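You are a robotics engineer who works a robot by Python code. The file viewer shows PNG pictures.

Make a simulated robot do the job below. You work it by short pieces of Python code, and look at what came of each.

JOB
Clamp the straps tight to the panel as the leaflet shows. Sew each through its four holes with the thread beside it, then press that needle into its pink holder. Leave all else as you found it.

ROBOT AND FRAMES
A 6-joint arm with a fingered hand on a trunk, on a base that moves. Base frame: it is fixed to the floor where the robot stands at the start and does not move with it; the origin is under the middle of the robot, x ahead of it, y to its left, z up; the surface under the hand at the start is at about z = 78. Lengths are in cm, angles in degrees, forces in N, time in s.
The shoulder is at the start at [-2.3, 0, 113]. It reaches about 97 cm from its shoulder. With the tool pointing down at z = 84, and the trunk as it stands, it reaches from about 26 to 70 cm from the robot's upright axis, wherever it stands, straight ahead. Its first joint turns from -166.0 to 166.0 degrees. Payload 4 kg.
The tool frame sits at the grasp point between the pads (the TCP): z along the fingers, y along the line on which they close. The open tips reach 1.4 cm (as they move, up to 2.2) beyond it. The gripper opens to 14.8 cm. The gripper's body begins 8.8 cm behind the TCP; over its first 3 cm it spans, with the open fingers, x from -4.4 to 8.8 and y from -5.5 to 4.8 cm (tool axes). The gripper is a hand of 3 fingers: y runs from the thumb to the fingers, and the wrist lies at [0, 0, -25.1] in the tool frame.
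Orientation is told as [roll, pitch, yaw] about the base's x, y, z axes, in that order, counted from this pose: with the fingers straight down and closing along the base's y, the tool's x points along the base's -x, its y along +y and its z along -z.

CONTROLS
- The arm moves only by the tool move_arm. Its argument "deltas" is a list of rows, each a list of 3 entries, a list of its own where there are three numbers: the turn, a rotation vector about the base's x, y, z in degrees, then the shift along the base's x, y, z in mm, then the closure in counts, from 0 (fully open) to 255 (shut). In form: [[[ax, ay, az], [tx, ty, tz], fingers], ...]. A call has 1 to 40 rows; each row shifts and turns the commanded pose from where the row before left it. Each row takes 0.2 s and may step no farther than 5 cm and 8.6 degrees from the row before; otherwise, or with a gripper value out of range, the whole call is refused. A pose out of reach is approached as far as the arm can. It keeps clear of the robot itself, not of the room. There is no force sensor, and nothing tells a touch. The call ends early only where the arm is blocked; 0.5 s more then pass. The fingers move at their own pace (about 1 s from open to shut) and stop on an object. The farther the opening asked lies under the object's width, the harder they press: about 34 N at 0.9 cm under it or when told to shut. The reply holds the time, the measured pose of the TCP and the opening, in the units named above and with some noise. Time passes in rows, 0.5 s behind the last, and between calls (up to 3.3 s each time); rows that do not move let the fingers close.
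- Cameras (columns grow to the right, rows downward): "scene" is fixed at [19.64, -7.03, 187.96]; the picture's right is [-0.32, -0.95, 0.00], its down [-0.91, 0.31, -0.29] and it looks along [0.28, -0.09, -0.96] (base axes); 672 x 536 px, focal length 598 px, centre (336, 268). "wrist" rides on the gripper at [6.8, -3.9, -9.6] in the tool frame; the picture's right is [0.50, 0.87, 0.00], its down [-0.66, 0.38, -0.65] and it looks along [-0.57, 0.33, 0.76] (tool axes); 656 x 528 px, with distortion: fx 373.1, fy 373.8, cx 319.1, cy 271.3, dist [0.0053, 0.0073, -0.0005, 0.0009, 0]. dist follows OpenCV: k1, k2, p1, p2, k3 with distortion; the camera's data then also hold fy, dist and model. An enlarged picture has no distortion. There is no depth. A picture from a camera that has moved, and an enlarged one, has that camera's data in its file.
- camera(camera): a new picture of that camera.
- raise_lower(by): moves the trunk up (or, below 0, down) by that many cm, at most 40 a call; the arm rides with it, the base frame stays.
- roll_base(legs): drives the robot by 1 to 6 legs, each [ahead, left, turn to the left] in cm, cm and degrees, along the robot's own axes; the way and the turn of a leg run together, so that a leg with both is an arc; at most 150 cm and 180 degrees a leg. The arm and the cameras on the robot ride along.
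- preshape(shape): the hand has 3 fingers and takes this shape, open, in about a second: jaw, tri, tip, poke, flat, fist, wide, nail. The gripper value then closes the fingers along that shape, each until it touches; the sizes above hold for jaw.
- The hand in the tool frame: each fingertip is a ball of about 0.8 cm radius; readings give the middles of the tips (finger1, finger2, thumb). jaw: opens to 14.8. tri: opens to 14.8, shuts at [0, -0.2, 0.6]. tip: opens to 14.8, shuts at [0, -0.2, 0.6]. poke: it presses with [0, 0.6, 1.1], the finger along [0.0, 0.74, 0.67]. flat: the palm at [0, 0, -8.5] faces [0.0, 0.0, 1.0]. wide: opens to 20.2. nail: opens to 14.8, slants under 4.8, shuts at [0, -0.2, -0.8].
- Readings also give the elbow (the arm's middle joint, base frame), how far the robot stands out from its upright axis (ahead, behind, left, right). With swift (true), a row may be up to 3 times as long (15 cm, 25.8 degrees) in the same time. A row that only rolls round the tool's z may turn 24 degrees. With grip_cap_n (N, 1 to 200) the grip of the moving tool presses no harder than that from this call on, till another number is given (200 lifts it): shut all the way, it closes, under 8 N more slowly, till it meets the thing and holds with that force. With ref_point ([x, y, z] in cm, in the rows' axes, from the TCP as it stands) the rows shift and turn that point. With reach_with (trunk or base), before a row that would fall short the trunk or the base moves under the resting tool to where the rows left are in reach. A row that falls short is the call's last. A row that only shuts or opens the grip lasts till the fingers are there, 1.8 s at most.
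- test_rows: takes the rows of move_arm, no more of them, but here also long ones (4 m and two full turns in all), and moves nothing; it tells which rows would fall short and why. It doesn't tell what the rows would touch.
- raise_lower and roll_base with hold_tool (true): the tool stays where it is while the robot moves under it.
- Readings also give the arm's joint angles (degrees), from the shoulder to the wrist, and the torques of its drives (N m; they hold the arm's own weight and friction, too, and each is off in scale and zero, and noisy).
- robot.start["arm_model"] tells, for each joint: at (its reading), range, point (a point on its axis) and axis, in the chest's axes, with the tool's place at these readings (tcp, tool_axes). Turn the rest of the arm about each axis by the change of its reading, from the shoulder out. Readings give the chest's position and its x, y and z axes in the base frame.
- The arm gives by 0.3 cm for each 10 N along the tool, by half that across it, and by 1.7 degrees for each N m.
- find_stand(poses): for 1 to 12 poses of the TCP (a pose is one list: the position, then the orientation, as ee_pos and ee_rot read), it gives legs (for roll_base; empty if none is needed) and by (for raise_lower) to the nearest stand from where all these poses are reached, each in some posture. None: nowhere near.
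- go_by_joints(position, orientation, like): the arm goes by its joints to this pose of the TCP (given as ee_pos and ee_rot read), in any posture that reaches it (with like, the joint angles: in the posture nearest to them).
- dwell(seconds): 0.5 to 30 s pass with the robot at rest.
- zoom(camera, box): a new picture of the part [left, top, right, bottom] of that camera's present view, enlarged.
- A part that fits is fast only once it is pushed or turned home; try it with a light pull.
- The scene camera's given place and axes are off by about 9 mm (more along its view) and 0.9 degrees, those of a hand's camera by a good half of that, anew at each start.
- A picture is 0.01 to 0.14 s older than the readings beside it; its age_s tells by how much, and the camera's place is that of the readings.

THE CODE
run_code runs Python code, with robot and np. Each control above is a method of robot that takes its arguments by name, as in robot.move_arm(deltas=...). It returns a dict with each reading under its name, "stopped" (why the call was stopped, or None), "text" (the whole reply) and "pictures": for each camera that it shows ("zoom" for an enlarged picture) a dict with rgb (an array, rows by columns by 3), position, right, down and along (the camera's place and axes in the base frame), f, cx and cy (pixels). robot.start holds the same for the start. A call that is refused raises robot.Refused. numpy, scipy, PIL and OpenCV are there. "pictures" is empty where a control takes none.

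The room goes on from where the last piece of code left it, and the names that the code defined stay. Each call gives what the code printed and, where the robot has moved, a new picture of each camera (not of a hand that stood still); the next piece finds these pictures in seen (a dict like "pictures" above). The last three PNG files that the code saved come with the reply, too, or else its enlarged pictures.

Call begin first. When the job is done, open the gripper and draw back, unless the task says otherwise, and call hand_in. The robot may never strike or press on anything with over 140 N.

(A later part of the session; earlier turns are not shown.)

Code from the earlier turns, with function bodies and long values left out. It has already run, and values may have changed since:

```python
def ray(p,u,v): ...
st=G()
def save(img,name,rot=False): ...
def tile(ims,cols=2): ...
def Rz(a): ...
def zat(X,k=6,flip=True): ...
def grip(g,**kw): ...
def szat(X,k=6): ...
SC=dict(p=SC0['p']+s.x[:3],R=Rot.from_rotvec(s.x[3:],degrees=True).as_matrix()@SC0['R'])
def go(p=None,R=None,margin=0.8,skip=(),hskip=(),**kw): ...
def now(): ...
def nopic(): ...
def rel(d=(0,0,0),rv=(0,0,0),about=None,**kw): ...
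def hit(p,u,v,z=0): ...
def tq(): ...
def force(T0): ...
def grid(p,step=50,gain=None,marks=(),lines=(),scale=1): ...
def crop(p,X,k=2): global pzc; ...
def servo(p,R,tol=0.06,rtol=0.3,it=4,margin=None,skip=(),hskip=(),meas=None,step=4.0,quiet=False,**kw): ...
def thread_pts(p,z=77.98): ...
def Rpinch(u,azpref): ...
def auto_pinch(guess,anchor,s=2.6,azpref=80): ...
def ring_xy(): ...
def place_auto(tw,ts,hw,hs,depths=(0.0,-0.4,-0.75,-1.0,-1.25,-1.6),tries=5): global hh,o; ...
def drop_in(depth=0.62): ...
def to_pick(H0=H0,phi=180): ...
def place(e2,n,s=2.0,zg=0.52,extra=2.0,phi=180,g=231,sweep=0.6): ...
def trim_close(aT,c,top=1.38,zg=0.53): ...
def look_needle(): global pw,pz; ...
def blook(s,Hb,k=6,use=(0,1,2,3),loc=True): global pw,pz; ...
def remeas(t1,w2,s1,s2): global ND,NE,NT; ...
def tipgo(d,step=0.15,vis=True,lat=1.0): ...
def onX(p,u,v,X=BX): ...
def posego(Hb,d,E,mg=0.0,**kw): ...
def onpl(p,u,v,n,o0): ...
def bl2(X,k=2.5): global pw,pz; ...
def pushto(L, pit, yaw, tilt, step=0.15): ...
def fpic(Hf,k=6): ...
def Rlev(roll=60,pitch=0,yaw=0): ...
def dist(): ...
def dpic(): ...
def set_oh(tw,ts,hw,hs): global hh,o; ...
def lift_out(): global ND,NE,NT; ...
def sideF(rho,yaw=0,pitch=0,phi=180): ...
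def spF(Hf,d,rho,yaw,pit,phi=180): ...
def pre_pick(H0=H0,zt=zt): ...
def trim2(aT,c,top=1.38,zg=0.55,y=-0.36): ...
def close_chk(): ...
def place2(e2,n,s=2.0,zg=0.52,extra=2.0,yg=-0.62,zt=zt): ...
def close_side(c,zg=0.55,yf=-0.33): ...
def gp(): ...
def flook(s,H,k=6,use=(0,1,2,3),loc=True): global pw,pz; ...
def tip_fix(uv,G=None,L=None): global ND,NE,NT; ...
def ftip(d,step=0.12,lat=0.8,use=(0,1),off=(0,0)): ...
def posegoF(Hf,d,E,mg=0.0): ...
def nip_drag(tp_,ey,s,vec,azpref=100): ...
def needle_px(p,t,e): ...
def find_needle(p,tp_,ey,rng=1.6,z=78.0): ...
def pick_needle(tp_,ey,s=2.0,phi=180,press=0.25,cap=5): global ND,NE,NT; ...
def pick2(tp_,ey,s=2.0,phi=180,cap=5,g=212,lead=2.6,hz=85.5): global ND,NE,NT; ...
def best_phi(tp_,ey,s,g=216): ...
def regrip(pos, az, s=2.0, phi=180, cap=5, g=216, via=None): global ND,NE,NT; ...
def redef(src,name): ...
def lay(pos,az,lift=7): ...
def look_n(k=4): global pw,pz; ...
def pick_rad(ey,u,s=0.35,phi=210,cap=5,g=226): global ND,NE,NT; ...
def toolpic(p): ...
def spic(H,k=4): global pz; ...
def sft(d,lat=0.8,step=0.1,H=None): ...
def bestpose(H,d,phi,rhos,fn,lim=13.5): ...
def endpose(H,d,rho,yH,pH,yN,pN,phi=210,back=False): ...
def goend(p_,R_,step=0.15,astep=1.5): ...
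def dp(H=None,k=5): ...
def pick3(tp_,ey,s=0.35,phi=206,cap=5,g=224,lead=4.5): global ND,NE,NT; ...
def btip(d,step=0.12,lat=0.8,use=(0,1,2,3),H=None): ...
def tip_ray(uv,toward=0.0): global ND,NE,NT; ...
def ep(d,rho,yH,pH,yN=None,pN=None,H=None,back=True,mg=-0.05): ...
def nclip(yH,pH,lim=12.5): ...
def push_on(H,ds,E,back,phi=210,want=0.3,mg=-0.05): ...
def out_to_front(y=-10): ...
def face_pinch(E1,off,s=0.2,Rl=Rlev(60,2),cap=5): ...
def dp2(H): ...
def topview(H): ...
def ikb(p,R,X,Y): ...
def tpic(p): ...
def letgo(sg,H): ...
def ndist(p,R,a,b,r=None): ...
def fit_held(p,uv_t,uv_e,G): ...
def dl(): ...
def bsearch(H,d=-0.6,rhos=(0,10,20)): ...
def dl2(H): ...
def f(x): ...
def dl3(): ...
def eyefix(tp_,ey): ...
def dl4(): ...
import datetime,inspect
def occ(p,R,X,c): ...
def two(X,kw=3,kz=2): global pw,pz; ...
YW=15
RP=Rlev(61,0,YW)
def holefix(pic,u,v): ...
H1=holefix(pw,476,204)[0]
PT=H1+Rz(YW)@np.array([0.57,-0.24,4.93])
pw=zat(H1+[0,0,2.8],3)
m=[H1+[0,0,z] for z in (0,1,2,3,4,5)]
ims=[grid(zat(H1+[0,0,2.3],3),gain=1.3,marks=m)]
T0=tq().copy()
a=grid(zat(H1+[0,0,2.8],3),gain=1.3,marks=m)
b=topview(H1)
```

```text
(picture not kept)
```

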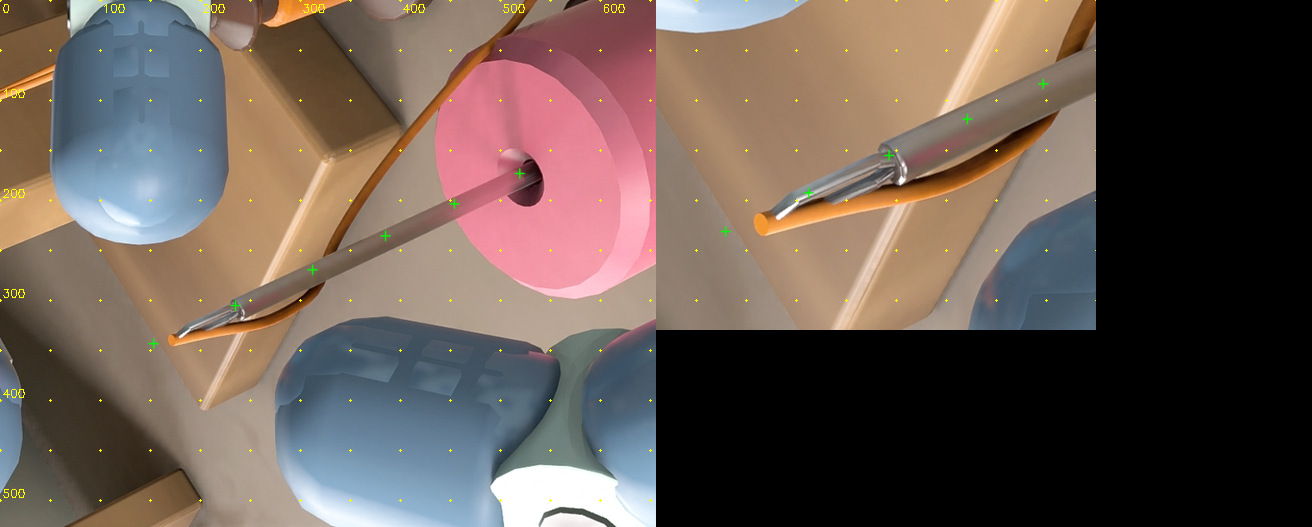

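```python
rel([0,0,1.8],step=0.3); rel([-2,-0.5,1.5],step=0.4); now()
pw=zat(H1+[0,0,2.2],4); a=grid(pw,gain=1.3,marks=m)
rel([-5,-1.3,2],step=0.8); go([44,2,100],Rlev(61,10,0),quiet=True,step=2); now()
HR=np.array([55.50,-18.86,81.465])
pl=crop(szat(H1,6),H1+[0,0,2],3); pr=crop(szat(HR,6),HR+[0,0,2],3)
b=grid(pl,gain=1.3,marks=m); c=grid(pr,gain=1.3,marks=[HR+[0,0,z] for z in range(6)]); d=grid(szat([61,-3.4,88],3),gain=1.3)
nopic(); save(tile([a,b,c,d]),'a.png')
```

```text
at 9740 s; pictures: scene, wrist, z.png, a.png
```

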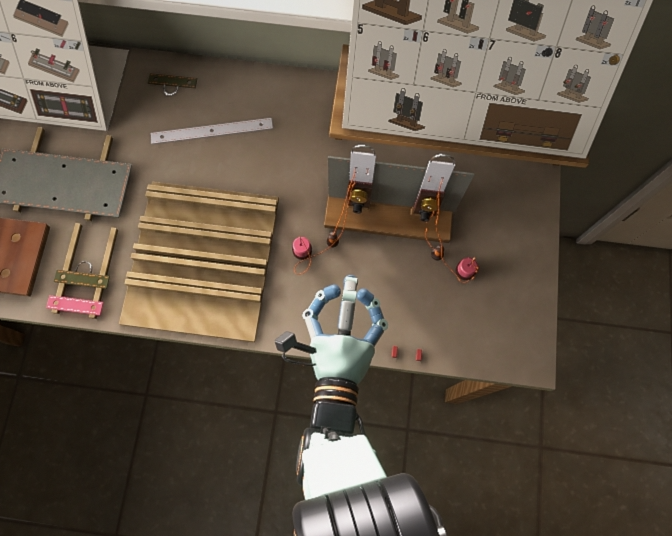

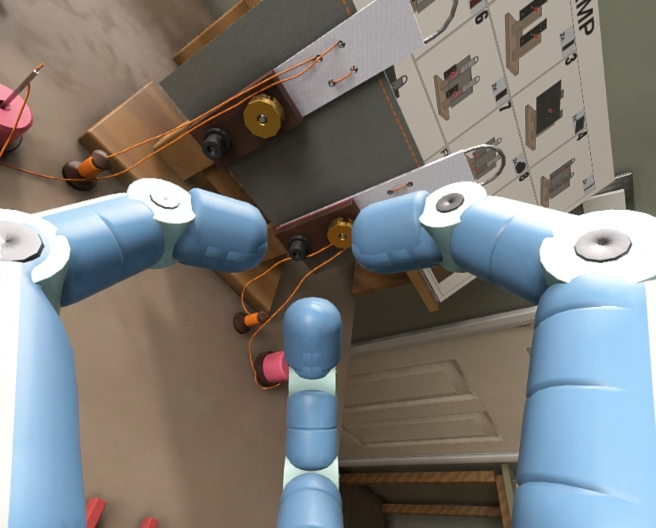

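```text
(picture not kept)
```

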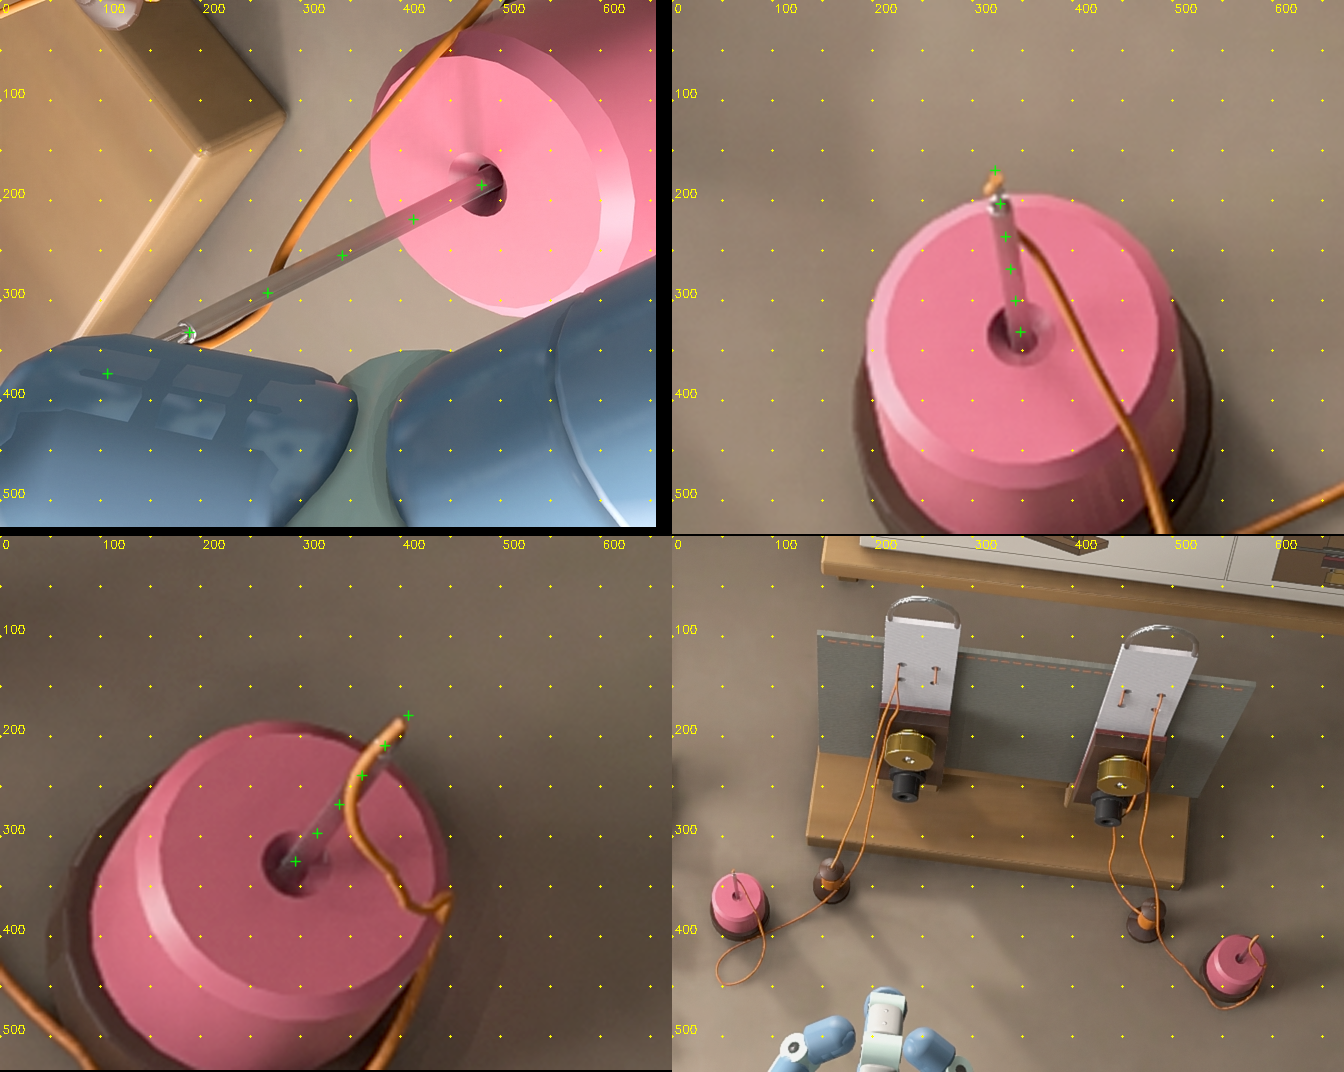

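```python
go([40,-3,112],Rlev(61,15,0),quiet=True,step=3); grip(0,grip_cap_n=200); now()
a=grid(zat([63.6,3,97],4),gain=1.3); b=grid(zat([63.6,-9.5,97],4),gain=1.3)
go([36,-22,122],Rlev(61,15,-20),quiet=True,step=3); robot.dwell(seconds=2); now(); print(st.tp,st.last['joint angles'])
s0=robot.start['pictures']['scene']['rgb']; s1=robot.camera(camera='scene')['pictures']['scene']['rgb']
nopic(); save(tile([np.array(s0),np.array(s1),a,b]),'a.png'); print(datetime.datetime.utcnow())
```

```text
Traceback (most recent call last):
  File "code30", line 49, in go
    return mv(p,R,**kw)
  File "code12", line 3, in mv
    return move(None if pW is None else w2b(pW), None if RWt is None else RW@RWt, **kw)
  File "code6", line 18, in move
    r=send(rows_to(st.p,st.R,p,R,g,step,astep,n),**kw)
  File "code18", line 11, in send
    if 'every row is in reach' not in t: raise RuntimeError(t)
                                         ^^^^^^^^^^^^^^^^^^^^^
RuntimeError: would fall short: row 3 (row 3: joint 3 at its end (1 is at the shoulder); short by 2.7 cm and 2.0 degrees; another posture of the arm reaches the last pose; with reach_with the robot looks for a place from which the rows are in reach)
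fingertips at the last pose, as now bent (base frame): [[24.6, -37.4, 129.8], [17.4, -39.9, 117.8], [27.6, -30.0, 118.1]]
at 9743 s; pictures: scene, wrist, 13968_zoom.png, 13969_zoom.png
```

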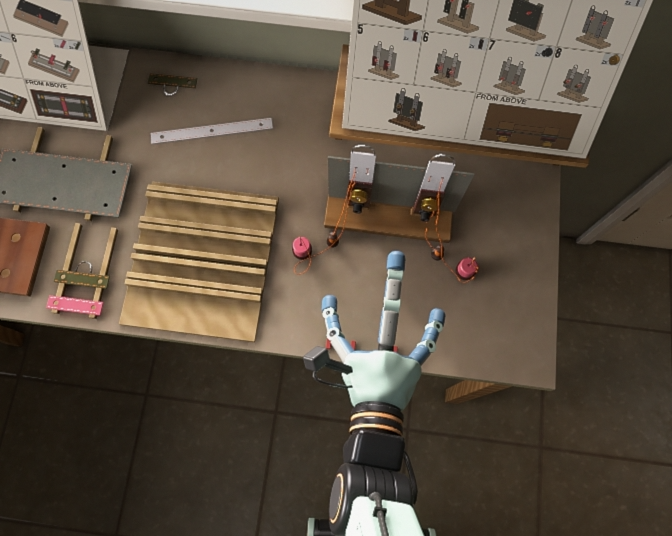

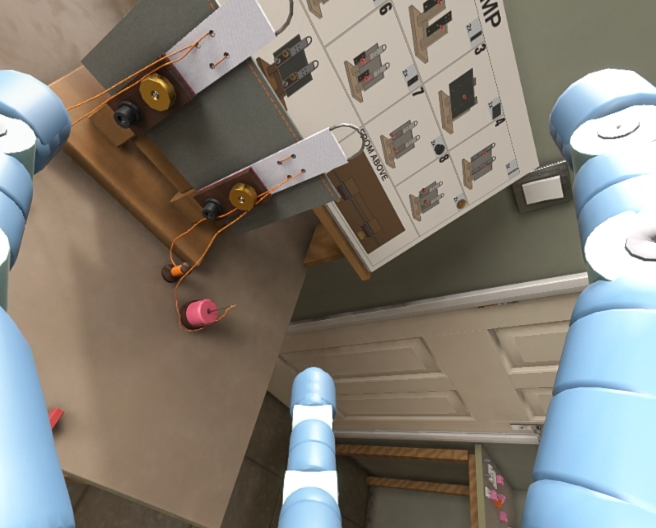

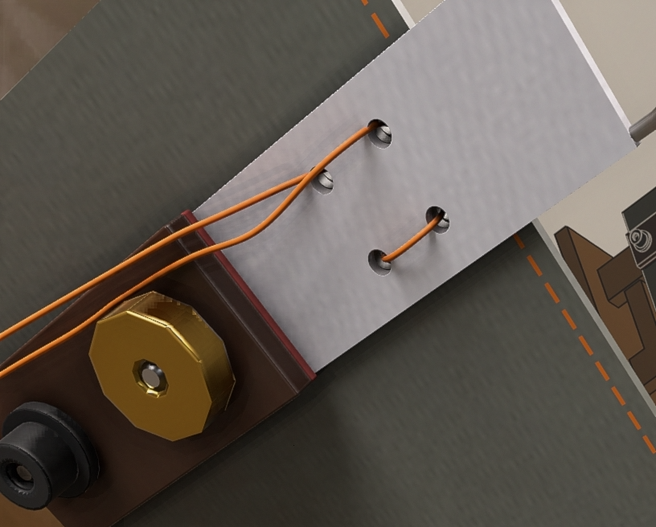

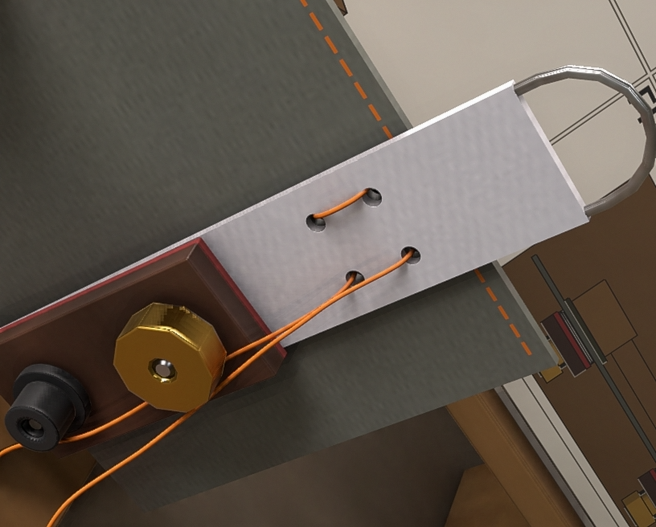

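```python
robot.dwell(seconds=3); now(); print(st.tp,st.last['grip_width'])
s0=np.array(robot.start['pictures']['scene']['rgb']); s1=np.array(robot.camera(camera='scene')['pictures']['scene']['rgb'])
pl=crop(szat(H1,6),H1+[0,0,2],3); pr=crop(szat(HR,6),HR+[0,0,2],3)
nopic(); save(tile([s0,s1,grid(pl,gain=1.3,marks=m),grid(pr,gain=1.3,marks=[HR+[0,0,z] for z in range(6)])]),'a.png')
```

```text
[ 39.865  -2.711 111.988] 14.62
at 9747 s; pictures: scene, wrist, z.png, a.png
```

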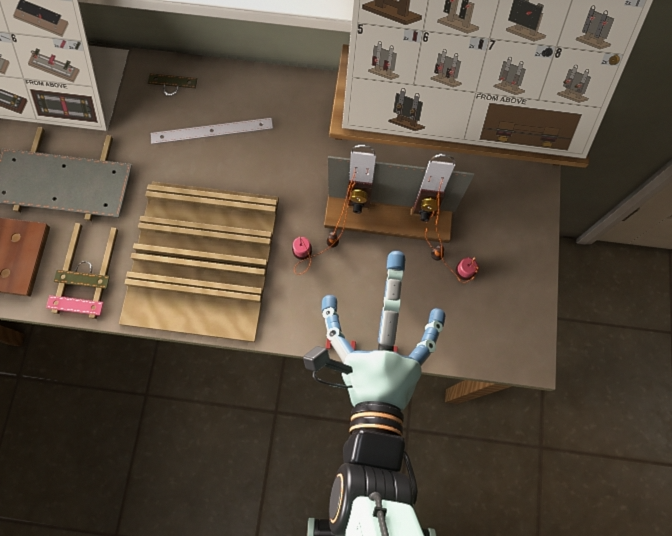

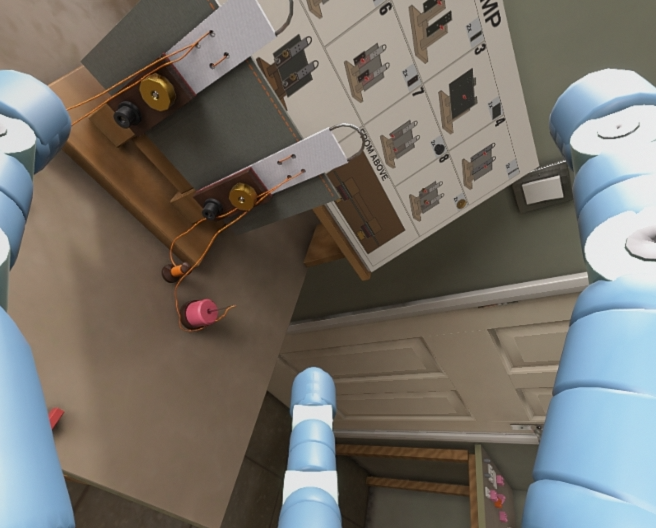

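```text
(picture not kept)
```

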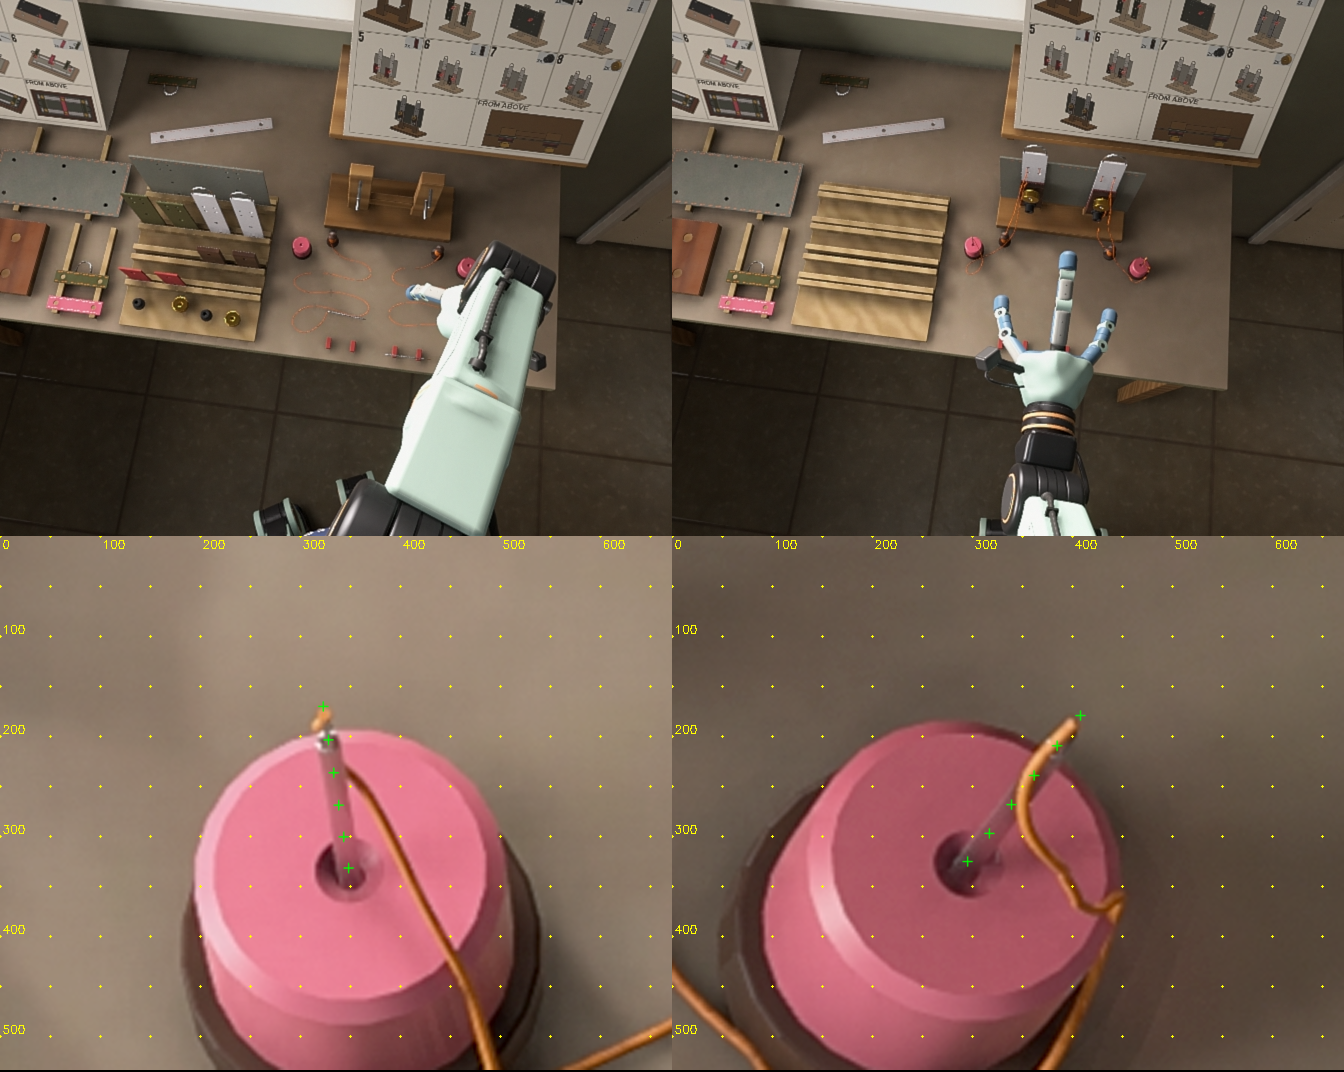

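Request:
hand_in()

```text
Handed in.
```

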